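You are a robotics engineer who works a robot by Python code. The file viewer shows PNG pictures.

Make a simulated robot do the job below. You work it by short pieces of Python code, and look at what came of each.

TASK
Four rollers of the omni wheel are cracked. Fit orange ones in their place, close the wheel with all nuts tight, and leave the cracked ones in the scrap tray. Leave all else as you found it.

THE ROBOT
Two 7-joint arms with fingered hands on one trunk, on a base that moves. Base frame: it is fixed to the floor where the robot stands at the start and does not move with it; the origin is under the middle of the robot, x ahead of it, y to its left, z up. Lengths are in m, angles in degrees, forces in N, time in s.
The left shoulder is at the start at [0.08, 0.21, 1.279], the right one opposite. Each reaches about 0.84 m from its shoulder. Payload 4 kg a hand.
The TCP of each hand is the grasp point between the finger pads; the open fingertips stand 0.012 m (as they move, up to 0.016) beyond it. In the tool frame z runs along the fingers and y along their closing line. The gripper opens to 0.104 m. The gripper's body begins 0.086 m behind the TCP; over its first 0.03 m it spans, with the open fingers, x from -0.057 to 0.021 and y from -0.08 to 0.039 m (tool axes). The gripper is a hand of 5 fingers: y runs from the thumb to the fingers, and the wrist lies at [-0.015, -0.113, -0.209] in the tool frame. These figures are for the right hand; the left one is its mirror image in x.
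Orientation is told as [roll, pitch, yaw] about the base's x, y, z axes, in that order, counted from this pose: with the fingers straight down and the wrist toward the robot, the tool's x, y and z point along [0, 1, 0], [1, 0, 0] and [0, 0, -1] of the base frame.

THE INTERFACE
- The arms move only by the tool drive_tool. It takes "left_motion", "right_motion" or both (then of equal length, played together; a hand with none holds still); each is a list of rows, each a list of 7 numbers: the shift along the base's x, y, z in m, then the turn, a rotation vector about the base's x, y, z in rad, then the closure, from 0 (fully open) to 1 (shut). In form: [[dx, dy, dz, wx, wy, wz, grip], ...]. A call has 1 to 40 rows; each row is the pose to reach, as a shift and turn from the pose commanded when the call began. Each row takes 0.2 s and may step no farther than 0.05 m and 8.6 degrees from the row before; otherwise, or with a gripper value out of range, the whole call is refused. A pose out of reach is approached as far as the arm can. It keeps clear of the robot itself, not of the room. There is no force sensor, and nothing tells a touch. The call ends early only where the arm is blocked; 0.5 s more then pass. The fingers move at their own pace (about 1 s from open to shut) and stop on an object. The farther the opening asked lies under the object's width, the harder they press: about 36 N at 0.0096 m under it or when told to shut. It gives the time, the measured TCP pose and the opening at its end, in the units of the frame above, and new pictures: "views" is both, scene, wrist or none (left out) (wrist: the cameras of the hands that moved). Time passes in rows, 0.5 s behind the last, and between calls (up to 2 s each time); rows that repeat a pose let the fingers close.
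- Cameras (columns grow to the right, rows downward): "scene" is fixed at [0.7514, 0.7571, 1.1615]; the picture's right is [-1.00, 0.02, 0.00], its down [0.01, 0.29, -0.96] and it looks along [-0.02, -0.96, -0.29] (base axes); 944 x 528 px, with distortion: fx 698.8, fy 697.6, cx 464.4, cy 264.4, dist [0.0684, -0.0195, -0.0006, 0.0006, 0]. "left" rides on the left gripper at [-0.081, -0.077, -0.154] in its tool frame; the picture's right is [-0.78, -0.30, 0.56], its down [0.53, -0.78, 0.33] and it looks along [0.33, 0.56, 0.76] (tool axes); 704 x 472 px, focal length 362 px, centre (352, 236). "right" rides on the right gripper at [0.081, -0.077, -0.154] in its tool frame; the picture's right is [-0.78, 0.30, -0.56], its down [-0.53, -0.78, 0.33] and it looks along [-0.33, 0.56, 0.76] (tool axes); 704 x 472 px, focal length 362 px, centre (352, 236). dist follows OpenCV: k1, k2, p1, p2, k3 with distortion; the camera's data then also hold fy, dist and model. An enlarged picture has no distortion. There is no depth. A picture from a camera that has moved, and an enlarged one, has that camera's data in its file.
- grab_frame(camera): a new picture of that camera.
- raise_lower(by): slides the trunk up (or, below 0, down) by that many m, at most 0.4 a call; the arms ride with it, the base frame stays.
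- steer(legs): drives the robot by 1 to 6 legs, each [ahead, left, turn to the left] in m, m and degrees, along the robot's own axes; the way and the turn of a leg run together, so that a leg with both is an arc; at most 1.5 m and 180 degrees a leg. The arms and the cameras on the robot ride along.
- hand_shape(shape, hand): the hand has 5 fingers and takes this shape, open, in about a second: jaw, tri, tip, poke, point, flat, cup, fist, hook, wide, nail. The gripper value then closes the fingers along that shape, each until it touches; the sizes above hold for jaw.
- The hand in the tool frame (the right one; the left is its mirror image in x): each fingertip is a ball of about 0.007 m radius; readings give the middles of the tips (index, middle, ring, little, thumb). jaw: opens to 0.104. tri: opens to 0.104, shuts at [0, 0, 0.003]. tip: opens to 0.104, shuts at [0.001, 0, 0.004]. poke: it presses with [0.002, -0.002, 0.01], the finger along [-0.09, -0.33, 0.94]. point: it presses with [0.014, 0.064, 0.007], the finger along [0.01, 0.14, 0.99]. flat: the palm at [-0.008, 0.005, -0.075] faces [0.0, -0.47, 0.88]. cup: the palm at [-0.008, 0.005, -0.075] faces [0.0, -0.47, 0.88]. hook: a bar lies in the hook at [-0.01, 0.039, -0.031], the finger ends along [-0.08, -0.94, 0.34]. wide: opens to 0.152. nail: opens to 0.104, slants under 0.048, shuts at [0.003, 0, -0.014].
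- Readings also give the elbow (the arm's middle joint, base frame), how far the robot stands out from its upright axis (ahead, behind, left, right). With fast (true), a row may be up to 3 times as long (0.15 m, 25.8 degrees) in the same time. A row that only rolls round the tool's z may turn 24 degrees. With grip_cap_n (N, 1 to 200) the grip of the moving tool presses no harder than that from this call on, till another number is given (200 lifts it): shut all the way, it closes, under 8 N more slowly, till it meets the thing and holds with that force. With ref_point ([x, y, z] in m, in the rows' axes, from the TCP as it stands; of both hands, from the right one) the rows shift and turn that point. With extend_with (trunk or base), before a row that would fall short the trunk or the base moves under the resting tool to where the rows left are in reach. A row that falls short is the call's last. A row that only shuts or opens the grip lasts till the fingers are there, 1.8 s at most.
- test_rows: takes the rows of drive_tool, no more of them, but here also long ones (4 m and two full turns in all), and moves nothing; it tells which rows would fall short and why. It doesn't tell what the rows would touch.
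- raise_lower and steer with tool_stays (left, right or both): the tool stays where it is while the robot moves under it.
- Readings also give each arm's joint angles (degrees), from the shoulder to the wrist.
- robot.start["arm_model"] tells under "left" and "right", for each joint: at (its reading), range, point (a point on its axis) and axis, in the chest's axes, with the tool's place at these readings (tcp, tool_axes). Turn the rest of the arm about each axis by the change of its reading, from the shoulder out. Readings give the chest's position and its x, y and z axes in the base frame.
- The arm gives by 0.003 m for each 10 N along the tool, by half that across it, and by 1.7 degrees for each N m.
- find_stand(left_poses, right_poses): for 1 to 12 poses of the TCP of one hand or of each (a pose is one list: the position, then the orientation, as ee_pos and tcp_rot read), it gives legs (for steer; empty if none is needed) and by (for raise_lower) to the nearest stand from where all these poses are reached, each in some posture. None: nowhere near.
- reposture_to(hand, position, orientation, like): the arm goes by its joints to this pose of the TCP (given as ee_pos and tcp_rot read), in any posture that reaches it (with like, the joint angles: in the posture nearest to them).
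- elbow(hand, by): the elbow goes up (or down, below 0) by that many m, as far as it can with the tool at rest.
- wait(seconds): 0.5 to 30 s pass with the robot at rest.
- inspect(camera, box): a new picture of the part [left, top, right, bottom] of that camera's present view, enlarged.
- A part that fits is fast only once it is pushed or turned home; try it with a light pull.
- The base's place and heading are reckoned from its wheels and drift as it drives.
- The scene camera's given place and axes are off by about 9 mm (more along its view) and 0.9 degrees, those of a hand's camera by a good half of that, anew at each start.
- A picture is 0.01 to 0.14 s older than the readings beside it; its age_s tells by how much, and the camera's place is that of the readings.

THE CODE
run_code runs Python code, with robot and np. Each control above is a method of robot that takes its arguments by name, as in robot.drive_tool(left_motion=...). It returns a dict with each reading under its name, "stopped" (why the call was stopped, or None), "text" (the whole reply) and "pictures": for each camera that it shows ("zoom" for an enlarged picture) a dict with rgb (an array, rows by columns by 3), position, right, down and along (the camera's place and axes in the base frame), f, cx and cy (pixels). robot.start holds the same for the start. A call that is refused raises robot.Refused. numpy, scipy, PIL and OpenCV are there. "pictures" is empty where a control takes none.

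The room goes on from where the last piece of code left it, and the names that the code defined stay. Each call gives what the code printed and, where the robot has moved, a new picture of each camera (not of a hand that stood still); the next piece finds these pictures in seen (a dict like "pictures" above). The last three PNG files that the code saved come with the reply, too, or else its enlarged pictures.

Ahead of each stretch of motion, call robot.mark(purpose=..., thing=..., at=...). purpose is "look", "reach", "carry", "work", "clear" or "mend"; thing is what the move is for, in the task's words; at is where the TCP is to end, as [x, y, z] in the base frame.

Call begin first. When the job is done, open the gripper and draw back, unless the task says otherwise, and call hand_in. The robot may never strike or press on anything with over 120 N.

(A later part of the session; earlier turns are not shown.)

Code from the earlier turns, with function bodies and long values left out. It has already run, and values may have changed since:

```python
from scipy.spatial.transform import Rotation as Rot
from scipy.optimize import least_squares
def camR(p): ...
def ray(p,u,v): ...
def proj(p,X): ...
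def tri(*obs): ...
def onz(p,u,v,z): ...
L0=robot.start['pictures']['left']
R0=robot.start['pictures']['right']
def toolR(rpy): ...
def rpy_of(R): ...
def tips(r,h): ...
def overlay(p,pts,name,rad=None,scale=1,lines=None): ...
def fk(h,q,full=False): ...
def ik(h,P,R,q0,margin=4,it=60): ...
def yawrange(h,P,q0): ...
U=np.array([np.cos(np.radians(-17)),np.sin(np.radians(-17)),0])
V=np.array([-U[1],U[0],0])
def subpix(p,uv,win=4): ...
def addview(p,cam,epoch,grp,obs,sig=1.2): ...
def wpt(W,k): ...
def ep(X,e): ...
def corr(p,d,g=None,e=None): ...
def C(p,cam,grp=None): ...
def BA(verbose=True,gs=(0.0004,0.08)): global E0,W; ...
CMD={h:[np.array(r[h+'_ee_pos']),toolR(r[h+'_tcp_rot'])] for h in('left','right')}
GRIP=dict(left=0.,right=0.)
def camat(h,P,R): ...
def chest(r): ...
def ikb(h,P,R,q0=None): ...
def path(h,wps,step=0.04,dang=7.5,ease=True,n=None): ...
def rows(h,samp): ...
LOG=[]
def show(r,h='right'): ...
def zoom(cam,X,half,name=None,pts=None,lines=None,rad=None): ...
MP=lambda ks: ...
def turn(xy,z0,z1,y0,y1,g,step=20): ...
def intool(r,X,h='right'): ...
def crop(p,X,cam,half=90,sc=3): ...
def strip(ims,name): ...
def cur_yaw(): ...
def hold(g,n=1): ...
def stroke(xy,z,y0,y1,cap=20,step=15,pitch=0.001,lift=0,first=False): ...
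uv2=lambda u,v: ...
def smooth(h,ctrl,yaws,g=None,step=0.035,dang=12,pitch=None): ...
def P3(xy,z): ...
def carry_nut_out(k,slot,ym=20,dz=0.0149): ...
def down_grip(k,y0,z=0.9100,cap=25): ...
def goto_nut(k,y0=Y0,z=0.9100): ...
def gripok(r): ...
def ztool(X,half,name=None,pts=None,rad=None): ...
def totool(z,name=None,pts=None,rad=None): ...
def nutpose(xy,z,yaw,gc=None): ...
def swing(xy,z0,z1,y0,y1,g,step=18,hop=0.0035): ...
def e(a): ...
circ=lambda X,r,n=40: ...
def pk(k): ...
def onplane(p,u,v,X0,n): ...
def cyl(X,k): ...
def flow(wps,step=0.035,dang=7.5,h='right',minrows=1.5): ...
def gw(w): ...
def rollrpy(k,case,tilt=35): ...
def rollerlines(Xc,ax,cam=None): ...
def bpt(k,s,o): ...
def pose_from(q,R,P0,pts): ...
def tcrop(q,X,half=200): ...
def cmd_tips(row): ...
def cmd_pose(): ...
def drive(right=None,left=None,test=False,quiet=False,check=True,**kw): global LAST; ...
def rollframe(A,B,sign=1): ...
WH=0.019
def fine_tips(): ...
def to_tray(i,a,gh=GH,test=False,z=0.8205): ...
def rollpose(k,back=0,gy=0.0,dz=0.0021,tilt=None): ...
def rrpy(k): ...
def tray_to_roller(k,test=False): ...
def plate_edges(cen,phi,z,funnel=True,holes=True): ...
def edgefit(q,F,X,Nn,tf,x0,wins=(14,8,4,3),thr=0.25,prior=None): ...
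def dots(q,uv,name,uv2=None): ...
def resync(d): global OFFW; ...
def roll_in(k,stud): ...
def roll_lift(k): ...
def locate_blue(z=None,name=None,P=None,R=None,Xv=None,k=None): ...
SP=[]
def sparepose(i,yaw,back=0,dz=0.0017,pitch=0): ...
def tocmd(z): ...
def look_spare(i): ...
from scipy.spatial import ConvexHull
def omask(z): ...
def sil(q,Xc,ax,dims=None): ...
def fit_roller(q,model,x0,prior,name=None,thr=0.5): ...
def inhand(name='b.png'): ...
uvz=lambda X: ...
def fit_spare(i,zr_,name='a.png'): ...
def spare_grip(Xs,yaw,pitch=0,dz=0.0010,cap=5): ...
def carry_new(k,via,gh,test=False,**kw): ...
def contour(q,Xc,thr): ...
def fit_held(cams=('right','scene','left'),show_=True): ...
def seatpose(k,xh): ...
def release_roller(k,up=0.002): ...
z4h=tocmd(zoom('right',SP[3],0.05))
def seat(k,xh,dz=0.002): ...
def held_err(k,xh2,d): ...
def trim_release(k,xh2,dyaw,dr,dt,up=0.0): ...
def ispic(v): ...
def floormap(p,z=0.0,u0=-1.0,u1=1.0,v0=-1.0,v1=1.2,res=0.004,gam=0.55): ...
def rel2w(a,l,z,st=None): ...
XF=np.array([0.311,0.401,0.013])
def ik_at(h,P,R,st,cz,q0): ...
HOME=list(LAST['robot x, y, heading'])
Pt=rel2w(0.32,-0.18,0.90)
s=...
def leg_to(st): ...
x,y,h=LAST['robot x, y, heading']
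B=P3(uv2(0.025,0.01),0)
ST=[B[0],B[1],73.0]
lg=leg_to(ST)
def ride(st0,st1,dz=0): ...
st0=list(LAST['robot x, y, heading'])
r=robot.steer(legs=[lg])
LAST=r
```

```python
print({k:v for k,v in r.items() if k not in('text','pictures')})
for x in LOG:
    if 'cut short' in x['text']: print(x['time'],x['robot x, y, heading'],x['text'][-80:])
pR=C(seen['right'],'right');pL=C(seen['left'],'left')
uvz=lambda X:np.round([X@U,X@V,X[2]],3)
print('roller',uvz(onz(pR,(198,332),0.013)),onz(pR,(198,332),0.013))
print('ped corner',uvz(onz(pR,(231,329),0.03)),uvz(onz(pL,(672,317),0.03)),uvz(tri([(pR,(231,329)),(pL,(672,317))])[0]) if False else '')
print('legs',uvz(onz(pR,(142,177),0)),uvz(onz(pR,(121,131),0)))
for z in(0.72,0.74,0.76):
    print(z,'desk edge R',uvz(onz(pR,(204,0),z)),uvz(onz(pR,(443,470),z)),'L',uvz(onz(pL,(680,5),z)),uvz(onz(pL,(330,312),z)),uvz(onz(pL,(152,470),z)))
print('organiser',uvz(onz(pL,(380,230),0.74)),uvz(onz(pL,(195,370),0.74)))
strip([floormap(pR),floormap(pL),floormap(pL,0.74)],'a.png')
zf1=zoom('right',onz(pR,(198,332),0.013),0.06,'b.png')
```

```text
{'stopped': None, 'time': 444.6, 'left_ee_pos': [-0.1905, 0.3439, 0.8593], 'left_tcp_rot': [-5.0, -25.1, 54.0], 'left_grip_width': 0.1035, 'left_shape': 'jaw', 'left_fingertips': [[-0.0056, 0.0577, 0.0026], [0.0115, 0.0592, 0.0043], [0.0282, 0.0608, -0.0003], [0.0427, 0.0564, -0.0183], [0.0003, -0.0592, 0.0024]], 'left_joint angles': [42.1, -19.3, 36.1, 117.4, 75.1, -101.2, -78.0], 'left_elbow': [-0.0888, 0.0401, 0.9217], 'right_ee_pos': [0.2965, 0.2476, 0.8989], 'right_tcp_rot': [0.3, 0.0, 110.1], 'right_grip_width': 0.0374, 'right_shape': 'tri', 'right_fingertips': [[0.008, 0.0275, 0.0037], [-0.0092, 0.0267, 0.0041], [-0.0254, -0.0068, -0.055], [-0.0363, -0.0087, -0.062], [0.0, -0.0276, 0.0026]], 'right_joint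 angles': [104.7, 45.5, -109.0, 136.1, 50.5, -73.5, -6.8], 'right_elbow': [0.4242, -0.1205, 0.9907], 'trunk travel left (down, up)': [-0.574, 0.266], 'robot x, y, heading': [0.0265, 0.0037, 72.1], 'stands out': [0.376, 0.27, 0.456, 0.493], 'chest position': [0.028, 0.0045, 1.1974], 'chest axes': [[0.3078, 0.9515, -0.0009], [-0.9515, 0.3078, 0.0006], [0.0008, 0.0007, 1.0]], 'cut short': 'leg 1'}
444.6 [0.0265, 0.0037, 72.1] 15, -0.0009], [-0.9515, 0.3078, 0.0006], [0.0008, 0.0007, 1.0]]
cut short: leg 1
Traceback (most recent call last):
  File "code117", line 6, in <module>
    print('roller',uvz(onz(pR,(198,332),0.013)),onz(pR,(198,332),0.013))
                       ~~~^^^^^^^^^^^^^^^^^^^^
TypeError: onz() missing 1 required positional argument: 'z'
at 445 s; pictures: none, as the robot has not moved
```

```python
oz=lambda p,uv,z:onz(p,uv[0],uv[1],z)
print('roller',uvz(oz(pR,(198,332),0.013)),oz(pR,(198,332),0.013))
print('ped corner',uvz(oz(pR,(231,329),0.03)),uvz(oz(pL,(672,317),0.03)))
print('legs',uvz(oz(pR,(142,177),0)),uvz(oz(pR,(121,131),0)))
for z in(0.72,0.74,0.76):
    print(z,'desk edge R',uvz(oz(pR,(204,0),z)),uvz(oz(pR,(443,470),z)),'L',uvz(oz(pL,(680,5),z)),uvz(oz(pL,(330,312),z)),uvz(oz(pL,(152,470),z)))
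print('organiser',uvz(oz(pL,(380,230),0.74)),uvz(oz(pL,(195,370),0.74)))
strip([floormap(pR),floormap(pL),floormap(pL,0.74)],'a.png')
zf1=zoom('right',oz(pR,(198,332),0.013),0.06,'b.png')
```

```text
roller [0.171 0.472 0.013] [0.3019 0.4013 0.013 ]
ped corner [0.204 0.548 0.03 ] [0.192 0.541 0.03 ]
legs [-0.297  0.509  0.   ] [-0.448  0.509  0.   ]
0.72 desk edge R [-0.179  0.457  0.72 ] [0.447 0.468 0.72 ] L [0.234 0.476 0.72 ] [-0.331  0.464  0.72 ] [-0.599  0.456  0.72 ]
0.74 desk edge R [-0.157  0.443  0.74 ] [0.433 0.453 0.74 ] L [0.194 0.447 0.74 ] [-0.326  0.436  0.74 ] [-0.572  0.428  0.74 ]
0.76 desk edge R [-0.135  0.428  0.76 ] [0.418 0.438 0.76 ] L [0.154 0.418 0.76 ] [-0.32   0.408  0.76 ] [-0.545  0.401  0.76 ]
organiser [-0.223  0.498  0.74 ] [-0.521  0.533  0.74 ]
at 445 s; pictures: a.png, b.png
```

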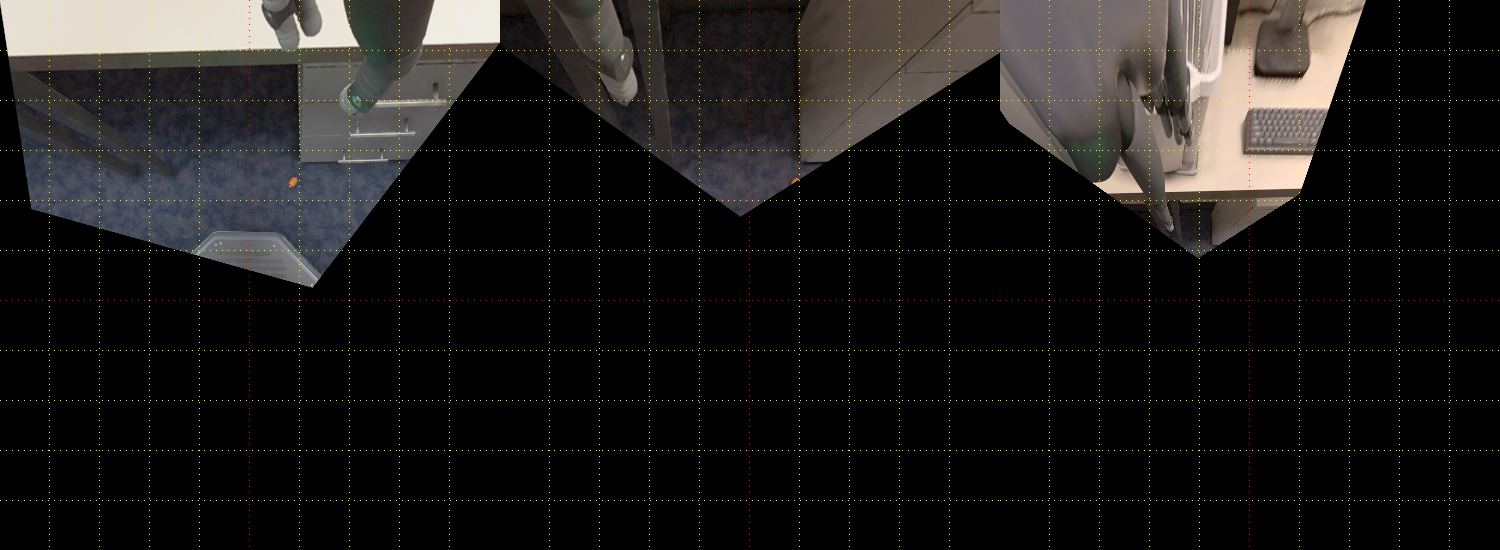

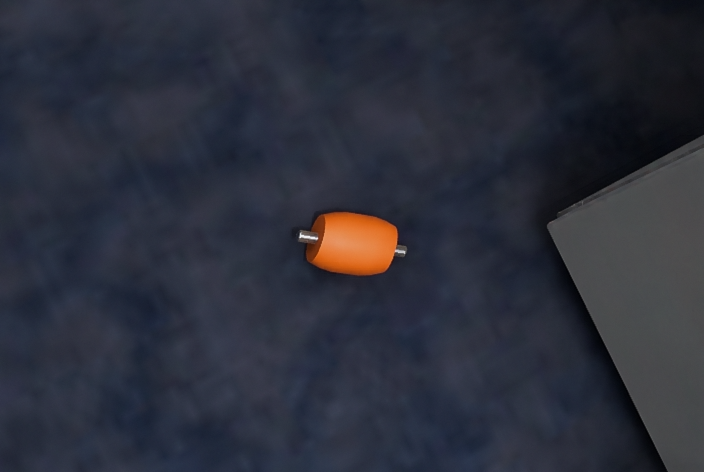

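```python
q=C(zf1,'right');a_,b_=oz(q,(299,236),0.013),oz(q,(405,252),0.013);XF=(a_+b_)/2;AXF=np.degrees(np.arctan2(*(b_-a_)[[1,0]]));print(XF,np.linalg.norm(b_-a_),AXF,uvz(XF))
print(uvz(oz(q,(548,223),0.03)),uvz(oz(q,(665,470),0.03)),uvz(oz(q,(703,135),0.03)))
for yaw in(AXF+90,):
    R_=toolR([0,0,yaw])
    for t in([-0.058,0.039,-0.1],[-0.058,0.039,-0.06],[-0.02,0.06,-0.05],[-0.058,-0.03,-0.12],[0.081,-0.077,-0.154],[-0.015,-0.113,-0.209]):print(t,uvz(XF+R_@np.array(t)))
    st=LAST['robot x, y, heading']
    for cz in(0.625,0.66,0.70):print(cz,ik_at('right',XF,R_,st,cz,LAST['right_joint angles']))
```

```text
[0.3029 0.3992 0.013 ] 0.045786250365858656 37.02708950723932 [0.173 0.47  0.013]
[0.204 0.546 0.03 ] [0.328 0.547 0.03 ] [0.199 0.63  0.03 ]
[-0.058, 0.039, -0.1] [0.175 0.54  0.113]
[-0.058, 0.039, -0.06] [0.175 0.54  0.073]
[-0.02, 0.06, -0.05] [0.136 0.522 0.063]
[-0.058, -0.03, -0.12] [0.231 0.5   0.133]
[0.081, -0.077, -0.154] [0.188 0.359 0.167]
[-0.015, -0.113, -0.209] [0.273 0.416 0.222]
0.625 (array([ 49.,  24., -77.,  53.,  67., -39., -68.]), True, [(np.float64(0.235), np.float64(0.09), np.float64(0.625)), (np.float64(0.34), np.float64(0.152), np.float64(0.35)), (np.float64(0.274), np.float64(0.416), np.float64(0.222))])
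0.66 (array([ 103.,  -15.,  -95.,   55.,   26.,  -59., -103.]), False, [(np.float64(0.235), np.float64(0.09), np.float64(0.66)), (np.float64(0.158), np.float64(0.089), np.float64(0.37)), (np.float64(0.159), np.float64(0.352), np.float64(0.224))])
0.7 (array([ 103.,  -18.,  -90.,   47.,   23.,  -55., -116.]), False, [(np.float64(0.235), np.float64(0.09), np.float64(0.7)), (np.float64(0.141), np.float64(0.093), np.float64(0.415)), (np.float64(0.14), np.float64(0.333), np.float64(0.233))])
at 445 s; pictures: none, as the robot has not moved
```

```python
robot.mark(purpose='mend',thing='orange roller on the floor',at=[float(XF[0]),float(XF[1]),0.014])
def trunk(by):
    global LAST
    c0=LAST['chest position'][2]
    r=robot.raise_lower(by=by);LAST=r;LOG.append(r);dz=r['chest position'][2]-c0
    print('trunk',by,'moved %.4f'%dz,r['stopped'],r.get('cut short'),r['right_ee_pos'],r['left_ee_pos'],r['trunk travel left (down, up)'])
    if r['stopped'] or abs(dz-by)>0.005: raise RuntimeError(r['text'])
    for h in CMD: CMD[h][0]=CMD[h][0]+[0,0,by]
trunk(-0.4);trunk(-0.16)
print(LAST['text']);print(CMD['right'][0])
```

```text
trunk -0.4 moved -0.3994 None None [0.2962, 0.2477, 0.4997] [-0.1901, 0.343, 0.4596] [-0.174, 0.666]
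trunk -0.16 moved -0.1595 None None [0.297, 0.2484, 0.3395] [-0.1908, 0.3419, 0.3009] [-0.014, 0.826]
time: 452.6
left_ee_pos: [-0.1908, 0.3419, 0.3009]
left_tcp_rot: [-4.9, -25.0, 54.0]
left_grip_width: 0.1035
left_shape: jaw
left_fingertips: [[-0.0056, 0.0577, 0.0026], [0.0115, 0.0592, 0.0043], [0.0282, 0.0608, -0.0003], [0.0427, 0.0564, -0.0183], [0.0003, -0.0592, 0.0024]]
left_joint angles: [42.0, -19.2, 36.3, 117.3, 75.1, -101.3, -77.9]
left_elbow: [-0.0889, 0.044, 0.3621]
right_ee_pos: [0.297, 0.2484, 0.3395]
right_tcp_rot: [0.2, 0.0, 110.1]
right_grip_width: 0.0374
right_shape: tri
right_fingertips: [[0.008, 0.0275, 0.0037], [-0.0092, 0.0267, 0.0041], [-0.0254, -0.0068, -0.055], [-0.0363, -0.0087, -0.062], [0.0, -0.0276, 0.0026]]
right_joint angles: [104.7, 45.5, -109.0, 136.0, 50.5, -73.4, -6.8]
right_elbow: [0.4237, -0.1192, 0.4344]
trunk travel left (down, up): [-0.014, 0.826]
robot x, y, heading: [0.0265, 0.0037, 72.1]
stands out: [0.376, 0.27, 0.457, 0.492]
chest position: [0.0285, 0.0034, 0.6385]
chest axes: [[0.308, 0.9514, -0.0007], [-0.9514, 0.308, 0.0004], [0.0006, 0.0006, 1.0]]
[0.2961 0.2529 0.34  ]
at 453 s; pictures: scene, right, left
```

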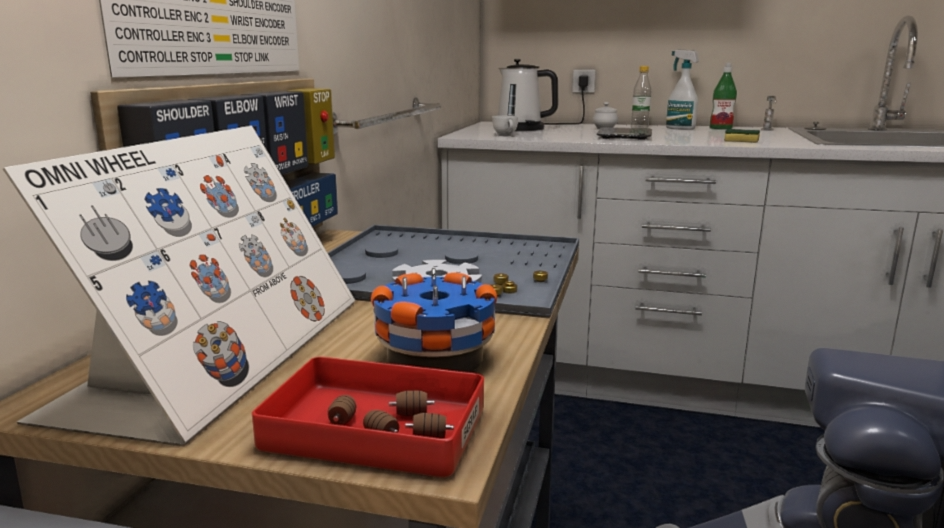

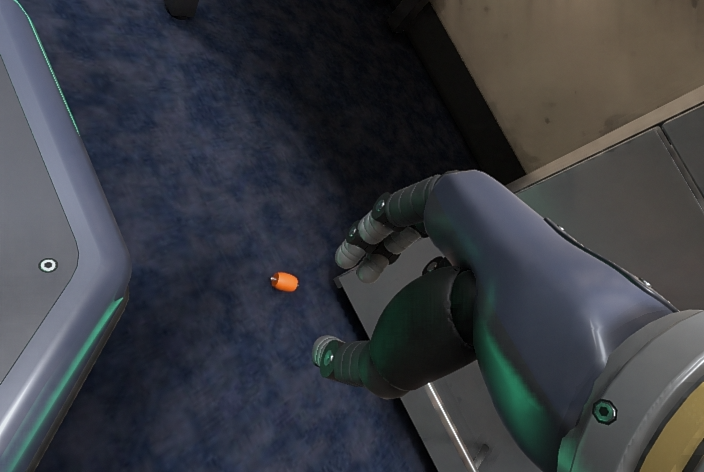

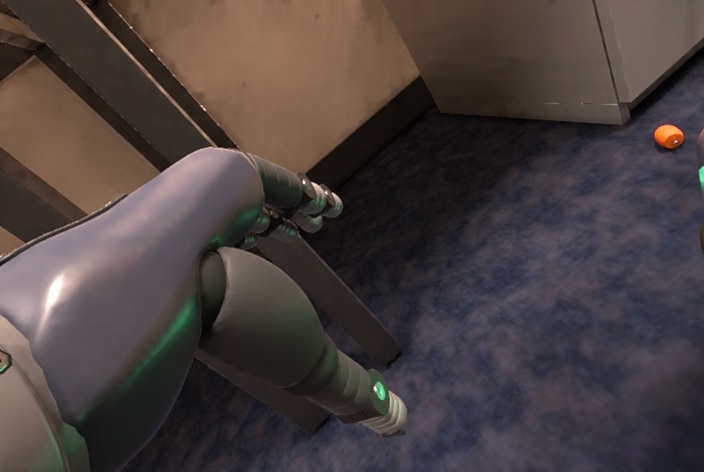

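```python
CMD['right'][0]=np.array([0.2966,0.2479,0.3397]);CMD['right'][1]=toolR([0,0,109.85])
zf2=tocmd(zoom('right',XF,0.05,'a.png'))
def fit_floor(q,X0,ax0,zfree=False,name='a.png',z=0.013):
    x=fit_roller(q,lambda x:(P3(X0[:2]+x[:2],z+x[3]),e(ax0+x[2])),np.zeros(4),np.array([.006,.006,8,.003 if zfree else 1e-5]),name,thr=0.45)
    return P3(X0[:2]+x[:2],z+x[3]),ax0+x[2]
u_,v_=contour(zf2,XF,0.45).mean(0);X0=onz(zf2,u_,v_,0.013);print(X0)
XF,AXF=fit_floor(zf2,X0,AXF);print(XF,AXF)
YF=AXF+90;g=gw(0.040)
s=flow([(np.array([0.303,0.32,0.24]),[0,0,116],g),(XF+[0.003,-0.012,0.10],[0,0,YF-2],g),(XF+[0,0,0.034],[0,0,YF],g)],step=0.04)
drive(right=s+[(XF,toolR([0,0,YF]),g)],test=True);print(len(s))
```

```text
[0.3035 0.3998 0.013 ]
fit [ 0.0155 -0.0473  9.2673  0.    ] 23 1174 rms 0.91
[0.319  0.3525 0.013 ] 46.29437291762815
every row is in reach
right fingertips at the last pose, as now bent (base frame): [[0.293, 0.366, 0.009], [0.305, 0.378, 0.009], [0.34, 0.366, 0.068], [0.349, 0.373, 0.075], [0.338, 0.334, 0.01]]
10
at 453 s; pictures: scene, a.png
```

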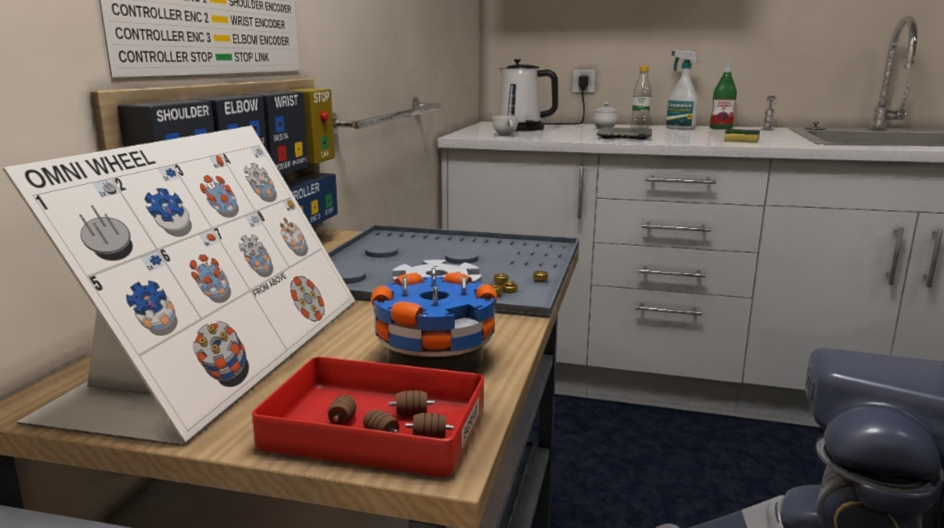

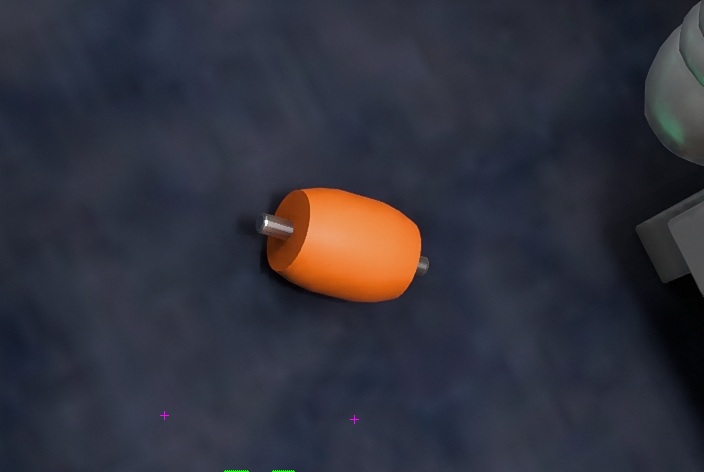

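```python
a_,b_=oz(zf2,(262,224),0.013),oz(zf2,(425,267),0.013);XF=(a_+b_)/2;AXF=np.degrees(np.arctan2(*(b_-a_)[[1,0]]));print(XF,np.linalg.norm(b_-a_),AXF)
```

```text
[0.3031 0.3985 0.013 ] 0.0446398229990915 35.79124834963981
at 453 s; pictures: none, as the robot has not moved
```

```python
YF=AXF+90;g=gw(0.040)
s=flow([(np.array([0.303,0.32,0.24]),[0,0,116],g),(XF+[0.003,-0.012,0.10],[0,0,YF-2],g),(XF+[0,0,0.034],[0,0,YF],g)],step=0.04)
drive(right=s+[(XF,toolR([0,0,YF]),g)],test=True)
drive(right=s)
zf3=tocmd(zoom('right',XF,0.045))
def fit_floor(q,X0,ax0,zfree=False,name='a.png',z=0.013,thr=0.35):
    x=fit_roller(q,lambda x:(P3(X0[:2]+x[:2],z+x[3]),e(ax0+x[2])),np.zeros(4),np.array([.006,.006,8,.004 if zfree else 1e-5]),name,thr=thr)
    return P3(X0[:2]+x[:2],z+x[3]),ax0+x[2]
print(fit_floor(zf3,XF,AXF,True));print(fit_floor(zf3,XF,AXF))
P,R_=CMD['right']
zl_=zoom('left',XF+[0,0,0.02],0.06,'b.png')
```

```text
every row is in reach
right fingertips at the last pose, as now bent (base frame): [[0.28, 0.416, 0.009], [0.294, 0.426, 0.009], [0.327, 0.408, 0.068], [0.337, 0.413, 0.075], [0.319, 0.376, 0.01]]
t 455.8 right [0.3014, 0.3989, 0.0472] [0.4, 0.0, 125.9] w 0.0374 err mm [-1.7  0.4  0.2] deg [-0.2  0.3  0.1] stopped None
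   tips [0.008, 0.0275, 0.0037] [-0.0092, 0.0267, 0.0041] [0.0, -0.0276, 0.0026] q [52.9, 33.5, -96.0, 58.2, 74.0, -33.2, -55.9] elb [0.4158, 0.0501, 0.3903] chest z 0.6376
fit [-0.0018 -0.0031 -0.2098  0.004 ] 185 242 rms 0.80
(array([0.3014, 0.3954, 0.017 ]), np.float64(35.581488870551425))
fit [-0.0019 -0.0007  1.0623  0.    ] 133 242 rms 0.84
(array([0.3013, 0.3978, 0.013 ]), np.float64(36.853501519015))
at 456 s; pictures: scene, right, a.png, b.png
```

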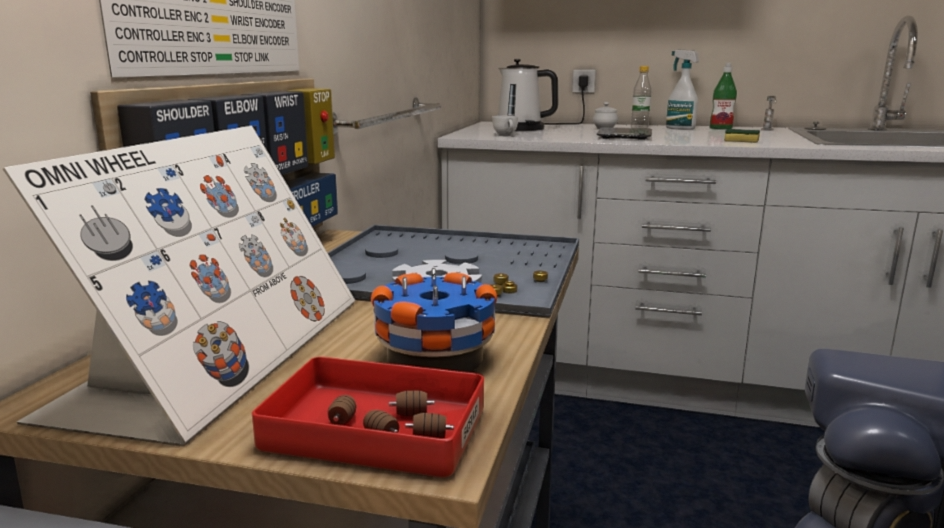

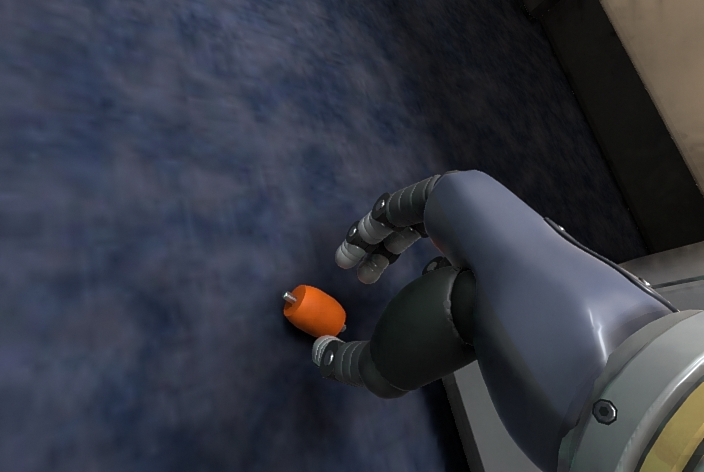

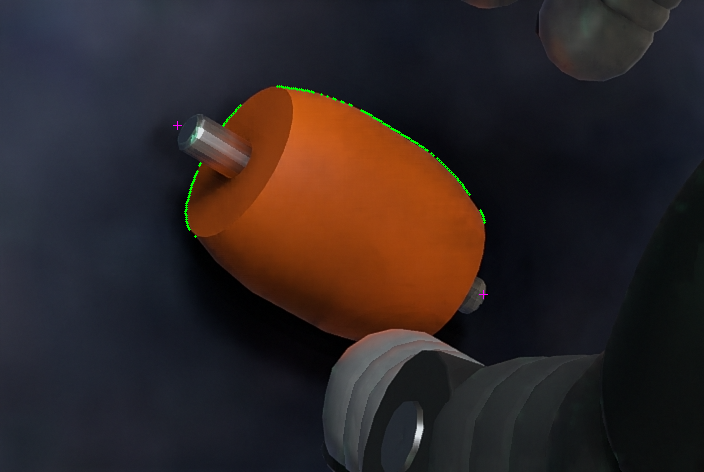

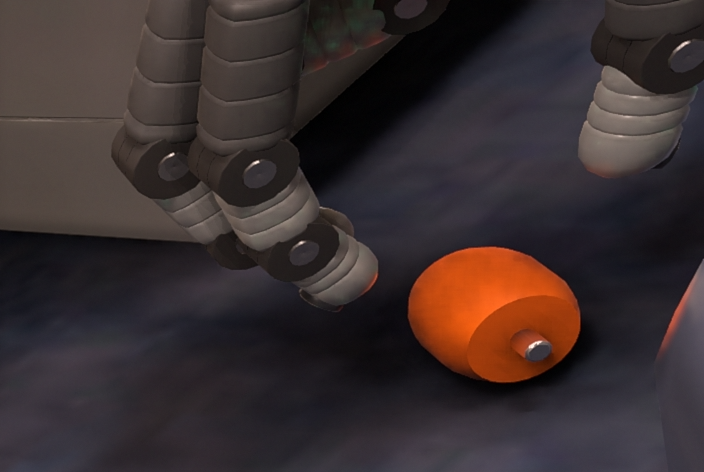

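```python
from scipy.ndimage import map_coordinates,gaussian_filter
def refine_edges(q,c,F=None):
    im=np.asarray(q['rgb']).astype(float);F=gaussian_filter((im[...,0]/255)**2.2-(im[...,2]/255)**2.2,0.7) if F is None else F
    hull=ConvexHull(c).equations;n=hull[(c@hull[:,:2].T+hull[:,2]).argmax(1),:2];t=np.arange(-5,5.01,0.25)
    pr=map_coordinates(F,[(c[:,1,None]+t*n[:,1,None]),(c[:,0,None]+t*n[:,0,None])],order=3)
    g=-np.gradient(pr,axis=1);return c+t[g.argmax(1)][:,None]*n
def fit_edges(q,c,model,x0,prior):
    def f(x):
        E=sil(q,*model(x));return np.r_[(c@E[:,:2].T+E[:,2]).max(1),(x-x0)/prior]
    x=np.array(x0,float)
    for fs in(6,2,0.7):s=least_squares(f,x,loss='cauchy',f_scale=fs,x_scale=prior);x=s.x
    r_=s.fun[:len(c)];inl=np.abs(r_)<1.2;print('fit',x,inl.sum(),len(c),'rms %.2f'%np.sqrt((r_[inl]**2).mean()));return x,c[inl]
c3=refine_edges(zf3,contour(zf3,XF,0.35))
x,ci=fit_edges(zf3,c3,lambda x:(P3(XF[:2]+x[:2],0.013+x[3]),e(AXF+x[2])+[0,0,x[4]]),np.zeros(5),np.array([.006,.006,8,.004,.03]))
dots(zf3,ci,'a.png')
# same method on the roller held earlier (known to sit at tool z about -1 mm) for its bias
c4=refine_edges(z4h,contour(C(z4h,'right'),SP[3],0.4)) if False else None
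ql=C(zl_,'left');P,R_=CMD['right'];T=P+np.array(LAST['right_fingertips'])[[0,1,4]]@R_.T
X1=P3(XF[:2]+x[:2],0.013+x[3]);X2=np.array([0.3013,0.3978,0.013])
overlay(ql,T,'b.png',0.007,lines=rollerlines(X2,e(AXF)))
print(proj(ql,T),proj(ql,np.array([X1,X2])),proj(ql,np.array([X1-0.0237*e(AXF),X2-0.0237*e(AXF)])),ql['f']/np.linalg.norm(X2-ql['position'])/1000)
```

```text
fit [-0.0014 -0.0013  1.7007  0.0009 -0.0943] 193 274 rms 0.42
[[329.3852 273.5409]
 [307.4072 239.7483]
 [617.2718 140.1557]] [[485.9867 310.0219]
 [482.487  314.6929]] [[529.5273 359.9721]
 [525.8323 364.7174]] 3.147625574385119
at 456 s; pictures: a.png, b.png
```

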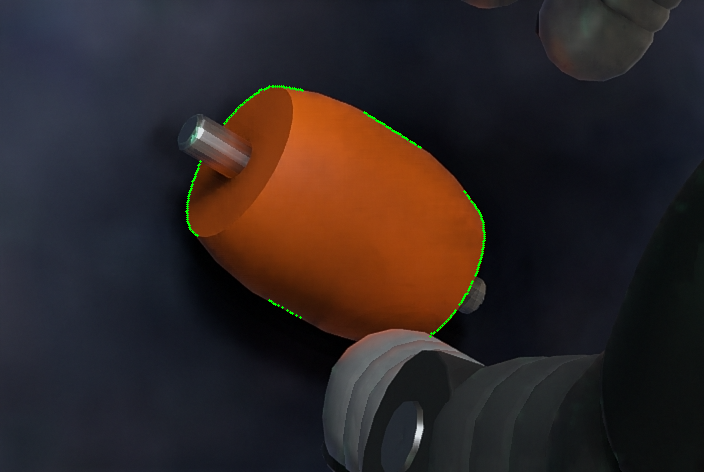

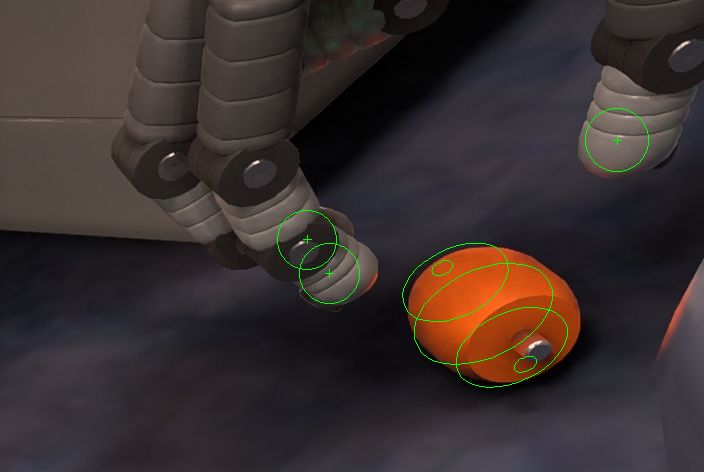

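```python
XF=P3(X1[:2],0.0136);AXF=AXF+x[2]*0.7;YF=AXF+90
R0_=toolR([0,0,YF]);Rg=Rot.from_rotvec(np.radians(3)*R0_[:,1]).as_matrix()@R0_
print(Rg[:,0],Rg.T@(-(e(AXF)+[0,0,x[4]])))
assert Rg[2,0]>0
Pf=lambda b:XF-Rg@np.array([0,0,0.0007])+[0,0,b];g=GRIP['right']
robot.mark(purpose='mend',thing='orange roller on the floor',at=list(map(float,Pf(0))))
s=[(Pf(b),Rg,g) for b in(0.022,0.011,0.003,0)]+[(Pf(0),Rg,gw(WH))]
drive(right=s,grip_cap_n=5)
x0_,q=inhand('a.png')
zl_=zoom('left',XF+[0,0,0.01],0.06,'b.png')
```

```text
[-0.7977 -0.6007  0.0523] [ 1.0036  0.     -0.0419]
t 458.0 right [0.2995, 0.3972, 0.0153] [3.2, 0.3, 127.1] w 0.0226 err mm [-2.3 -0.   1. ] deg [-0.4 -0.   0.1] stopped None
   tips [0.0091, 0.0166, 0.0038] [-0.0091, 0.0184, 0.0036] [0.0007, -0.0194, 0.0027] q [44.3, 31.8, -88.0, 46.1, 85.6, -34.4, -70.3] elb [0.3992, 0.0694, 0.3832] chest z 0.6376
fit [-0.0002  0.      0.0008 -0.001   0.0178] 147 228 rms 0.79
at 458 s; pictures: scene, right, a.png, b.png
```

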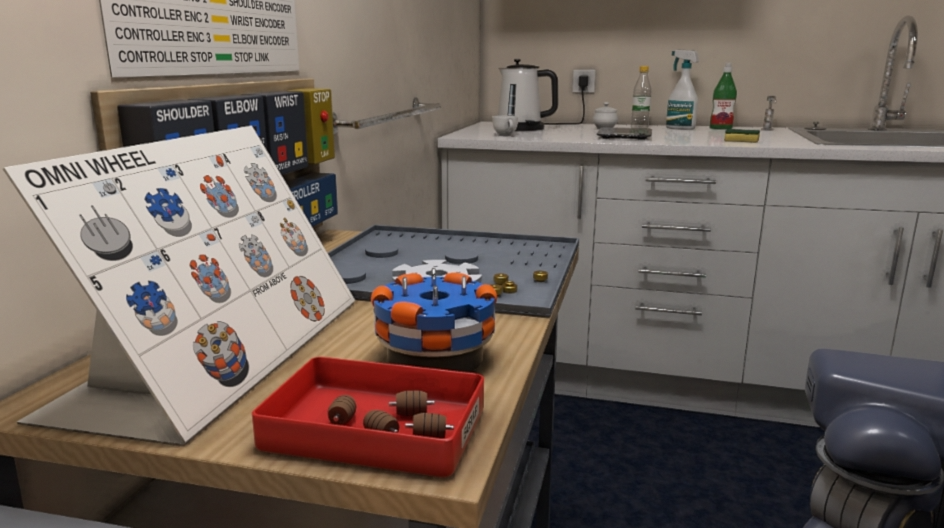

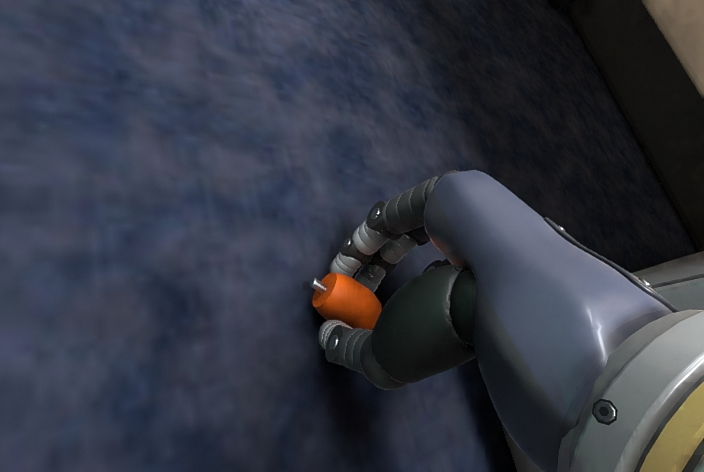

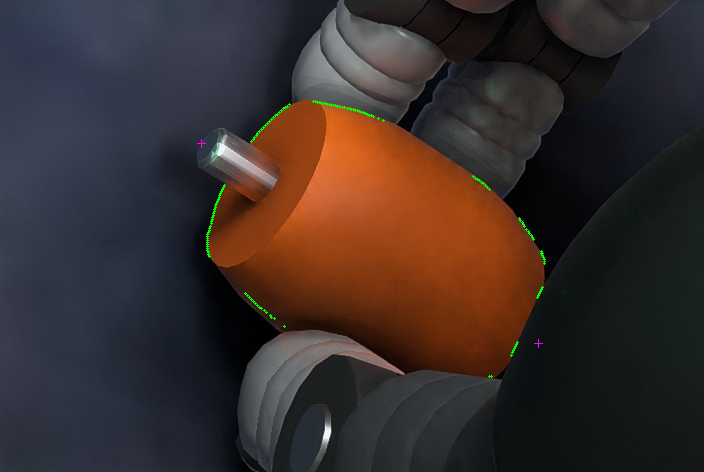

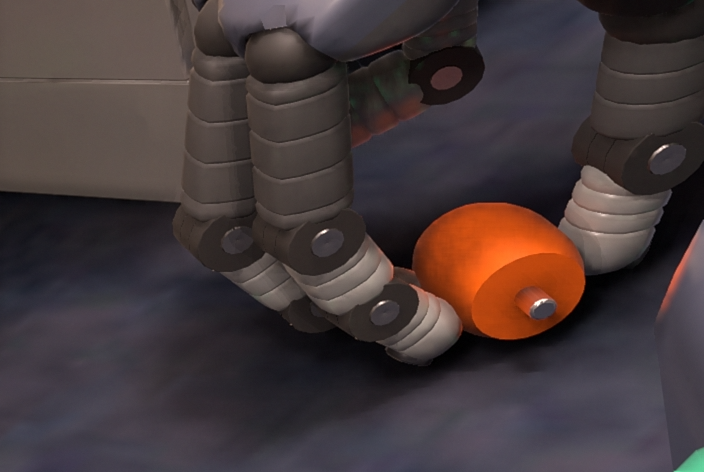

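```python
P,R_=CMD['right'];g=GRIP['right']
drive(right=[(P+[0,0,h],R_,g) for h in(0.003,0.009,0.018)])
x1_,q=inhand('a.png')
zl_=zoom('left',XF+[0,0,0.02],0.06,'b.png')
```

```text
t 459.2 right [0.3001, 0.3961, 0.0327] [3.2, 0.3, 127.1] w 0.0222 err mm [-1.7 -1.1  0.4] deg [-0.4 -0.   0.1] stopped None
   tips [0.0091, 0.0166, 0.0038] [-0.0091, 0.0184, 0.0036] [0.0007, -0.0194, 0.0027] q [48.5, 33.5, -92.4, 51.9, 82.5, -35.1, -64.2] elb [0.4108, 0.0636, 0.388] chest z 0.6375
fit [-0.0004 -0.0001  0.0009 -0.0127 -0.0241] 198 270 rms 0.71
at 459 s; pictures: scene, right, a.png, b.png
```

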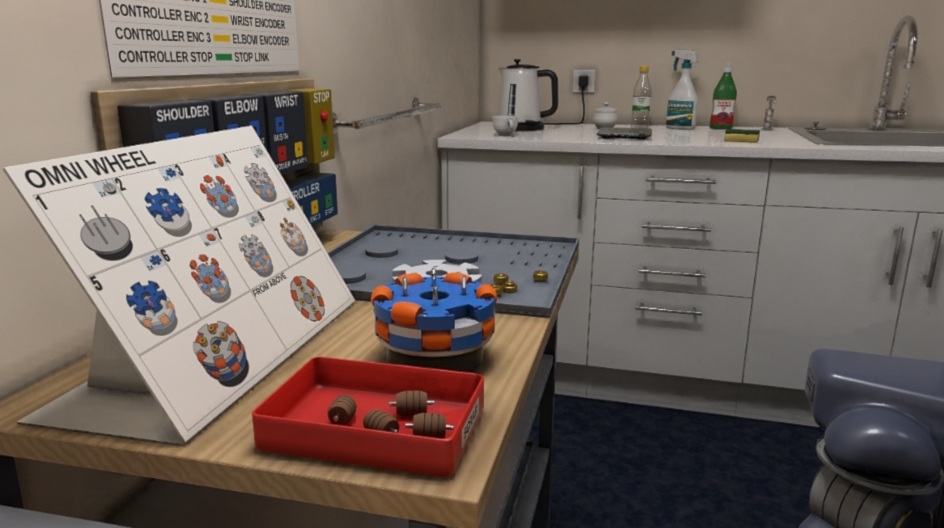

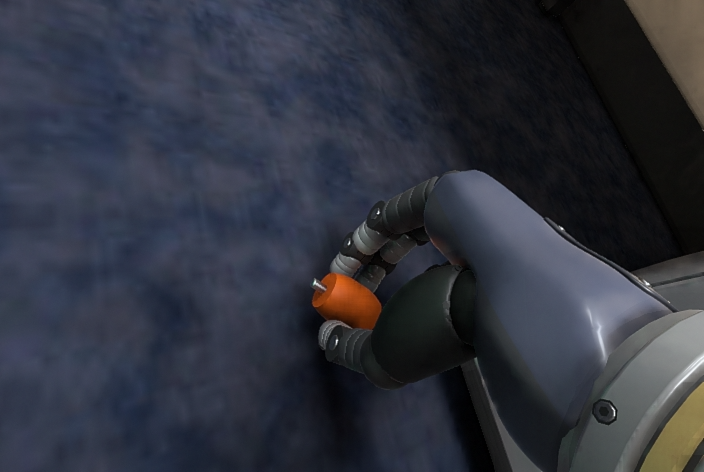

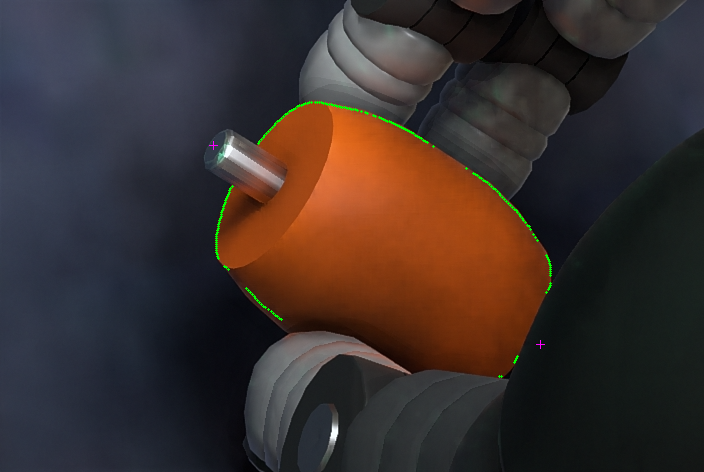

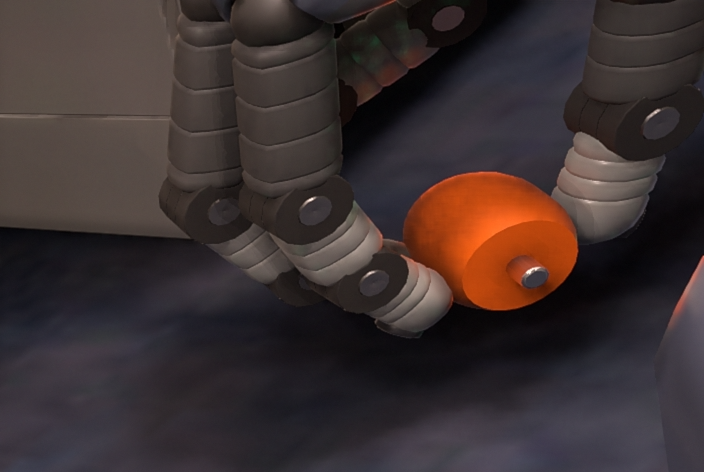

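```python
g=GRIP['right']
robot.mark(purpose='carry',thing='orange roller',at=list(map(float,rollpose(2)[0])))
s=flow([(np.array([0.301,0.385,0.085]),[1.5,0,126],g),(np.array([0.303,0.315,0.19]),[0,0,123],g),(np.array([0.300,0.250,0.29]),[0,0,120],g)],step=0.03)
drive(right=s)
x1_,q=inhand('a.png');print(LAST['stands out'],uvz(np.array(LAST['right_elbow'])))
```

```text
t 462.0 right [0.2984, 0.2508, 0.2903] [0.0, -0.1, 120.3] w 0.0212 err mm [-1.6  0.8  0.3] deg [0.1 0.1 0.3] stopped None
   tips [0.0081, 0.0166, 0.0042] [-0.0079, 0.018, 0.0044] [0.0014, -0.0183, 0.0033] q [97.5, 61.3, -119.0, 126.9, 58.0, -50.8, -13.1] elb [0.4833, -0.1183, 0.5042] chest z 0.6379
fit [-0.0009  0.0005  0.0019  0.0079 -0.0538] 182 273 rms 0.76
[0.381, 0.27, 0.457, 0.551] [0.497 0.028 0.504]
at 462 s; pictures: scene, right, a.png
```

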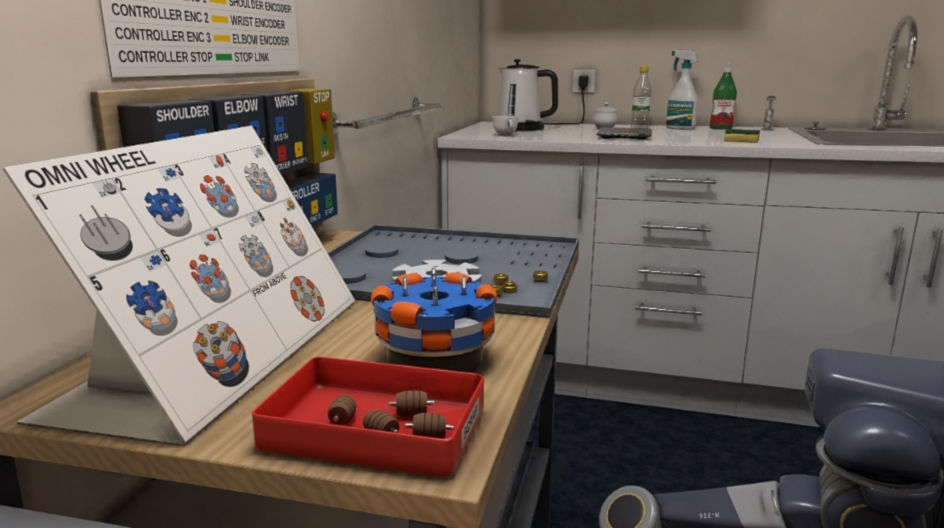

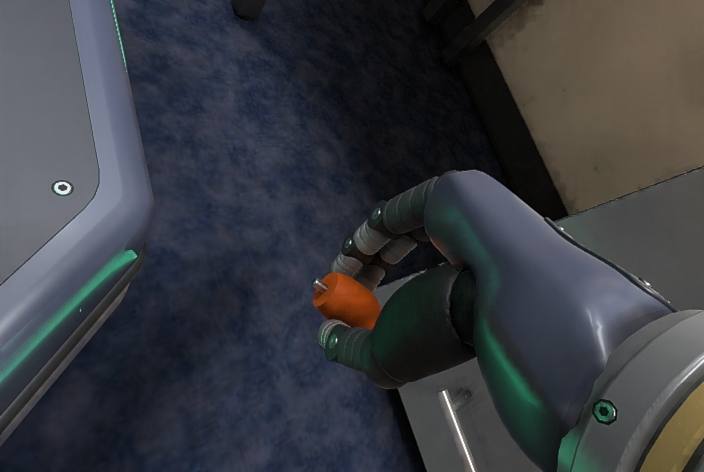

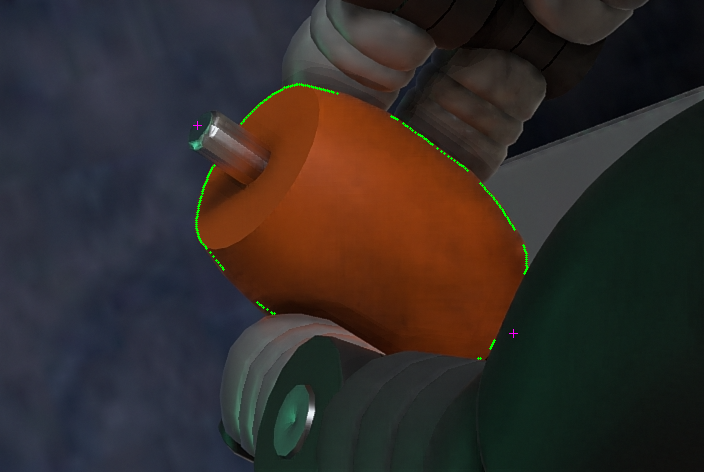

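```python
for zt in(0.80,):
    print('bench edge',uvz(oz(C(L0,'left'),(413,270),zt)),uvz(oz(C(L0,'left'),(700,187),zt)),uvz(oz(C(R0,'right'),(128,0),zt)),uvz(oz(C(R0,'right'),(372,292),zt)))
ps=C(seen['scene'],'scene')
print(proj(ps,np.array(LAST['right_elbow'])),uvz(oz(ps,(484,508),0.80)),uvz(oz(ps,(551,322),0.80)))
o,d_=ray(ps,599,510);t=(LAST['right_elbow'][1]-o[1])/d_[1];print('elbow outer edge',uvz(o+t*d_))
```

```text
bench edge [0.627 0.438 0.8  ] [0.638 0.105 0.8  ] [0.617 0.236 0.8  ] [ 0.593 -0.253  0.8  ]
[[640.2278 525.243 ]] [0.624 0.453 0.8  ] [0.641 0.011 0.8  ]
elbow outer edge [0.556 0.046 0.53 ]
at 462 s; pictures: none, as the robot has not moved
```

```python
trunk(0.4);trunk(0.24)
x1_,q=inhand('a.png');print(LAST['chest position'],LAST['right_grip_width'])
lg=leg_to(HOME);print(HOME,lg)
x,y,h=LAST['robot x, y, heading']
for t in np.linspace(0,1,9):
    th=np.radians(lg[2])*max(t,1e-6);M=np.array([[np.sin(th),-(1-np.cos(th))],[1-np.cos(th),np.sin(th)]])/np.radians(lg[2]);al=M@lg[:2]
    p_=rel2w(al[0],al[1],0);st=[p_[0],p_[1],h+np.degrees(th)];rh=rel2w(0.32,-0.185,0.9,st);lh=rel2w(0.26,0.313,0.86,st)
    print('base uv %.3f %.3f | right %.2f %.2f | left %.2f %.2f'%(p_@U,p_@V,rh@U,rh@V,lh@U,lh@V))
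```

```text
trunk 0.4 moved 0.3996 None None [0.2989, 0.2501, 0.6899] [-0.1912, 0.3426, 0.6989] [-0.414, 0.426]
trunk 0.24 moved 0.2409 None None [0.2984, 0.2505, 0.9298] [-0.1894, 0.3431, 0.9398] [-0.654, 0.186]
fit [-0.0008 -0.0009  0.0009 -0.061  -0.0839] 192 263 rms 0.71
[0.0288, 0.0028, 1.2784] 0.0211
[0.3012, -0.0052, -9.7] [0.2511509300999784, -0.16344651298229046, -81.8]
base uv 0.024 0.011 | right 0.21 0.33 | left -0.28 0.28
base uv 0.048 0.040 | right 0.29 0.32 | left -0.21 0.36
base uv 0.076 0.065 | right 0.36 0.30 | left -0.12 0.42
base uv 0.108 0.084 | right 0.43 0.26 | left -0.02 0.47
base uv 0.144 0.097 | right 0.49 0.21 | left 0.08 0.50
base uv 0.180 0.103 | right 0.55 0.15 | left 0.19 0.51
base uv 0.218 0.103 | right 0.59 0.09 | left 0.30 0.50
base uv 0.255 0.096 | right 0.62 0.02 | left 0.41 0.47
base uv 0.290 0.083 | right 0.63 -0.06 | left 0.51 0.43
at 471 s; pictures: scene, right, left, a.png
```

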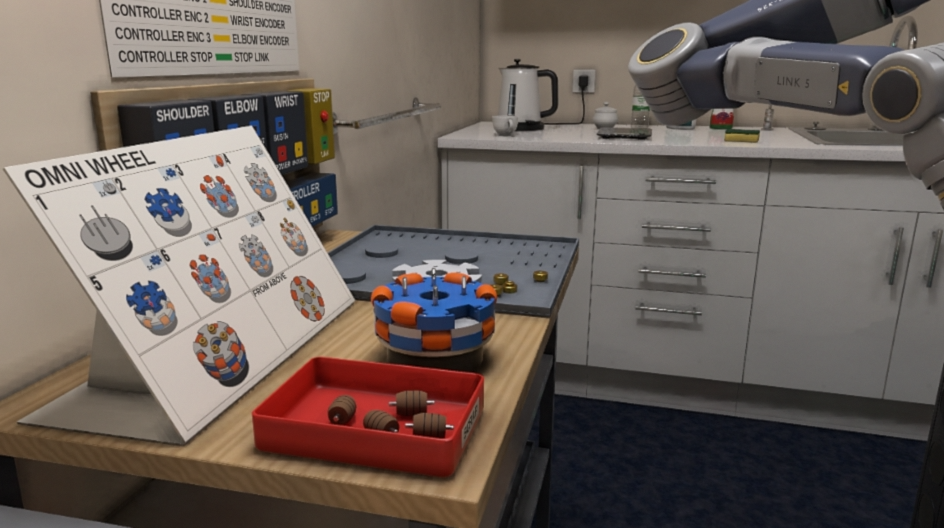

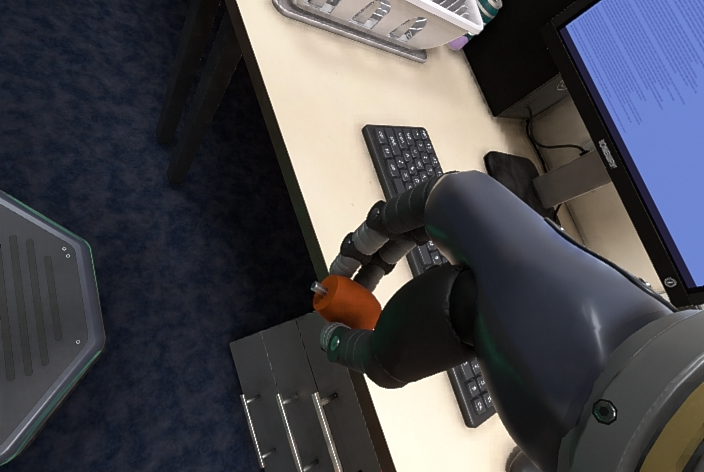

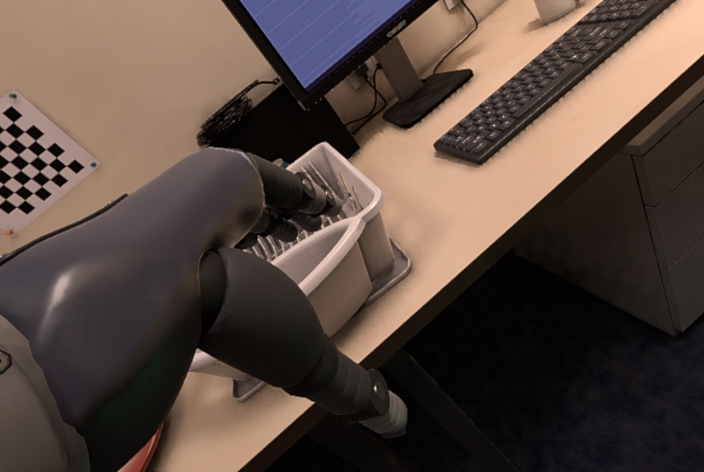

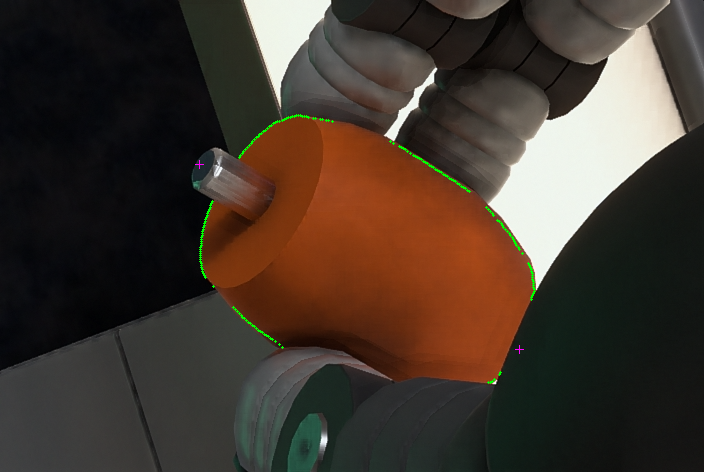

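```python
st0=list(LAST['robot x, y, heading'])
r=robot.steer(legs=[lg]);LAST=r;LOG.append(r);print(r['text'])
ride(st0,r['robot x, y, heading']);print(CMD['right'][0],rpy_of(CMD['right'][1]),CMD['left'][0],rpy_of(CMD['left'][1]))
x1_,q=inhand('a.png')
```

```text
time: 474.9
left_ee_pos: [0.6082, 0.2562, 0.9388]
left_tcp_rot: [-4.9, -25.0, -28.0]
left_grip_width: 0.1035
left_shape: jaw
left_fingertips: [[-0.0056, 0.0577, 0.0026], [0.0115, 0.0592, 0.0043], [0.0282, 0.0608, -0.0003], [0.0427, 0.0564, -0.0183], [0.0003, -0.0592, 0.0024]]
left_joint angles: [42.1, -19.3, 36.2, 117.6, 75.1, -101.3, -77.8]
left_elbow: [0.3232, 0.1129, 0.9978]
right_ee_pos: [0.5848, -0.2415, 0.9296]
right_tcp_rot: [0.0, 0.0, 38.3]
right_grip_width: 0.0211
right_shape: tri
right_fingertips: [[0.0094, 0.0172, 0.0039], [-0.0076, 0.0181, 0.0042], [-0.0255, -0.004, -0.0645], [-0.0367, -0.006, -0.0694], [0.0014, -0.0194, 0.0033]]
right_joint angles: [97.2, 61.6, -118.9, 126.9, 58.3, -50.6, -13.0]
right_elbow: [0.2463, -0.4766, 1.1434]
trunk travel left (down, up): [-0.653, 0.187]
robot x, y, heading: [0.3039, -0.005, -9.9]
stands out: [0.382, 0.27, 0.456, 0.551]
chest position: [0.3029, -0.0073, 1.277]
chest axes: [[0.9848, -0.1734, -0.0005], [0.1734, 0.9848, 0.0], [0.0005, -0.0001, 1.0]]
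cut short: leg 1
[ 0.5859 -0.2416  0.93  ] [ 0.  0. 38.] [0.6136 0.2591 0.94  ] [ -5.  -25.  -28.2]
fit [-0.0008 -0.0005  0.0016  0.0343 -0.0169] 141 210 rms 0.77
at 475 s; pictures: scene, right, left, a.png
```

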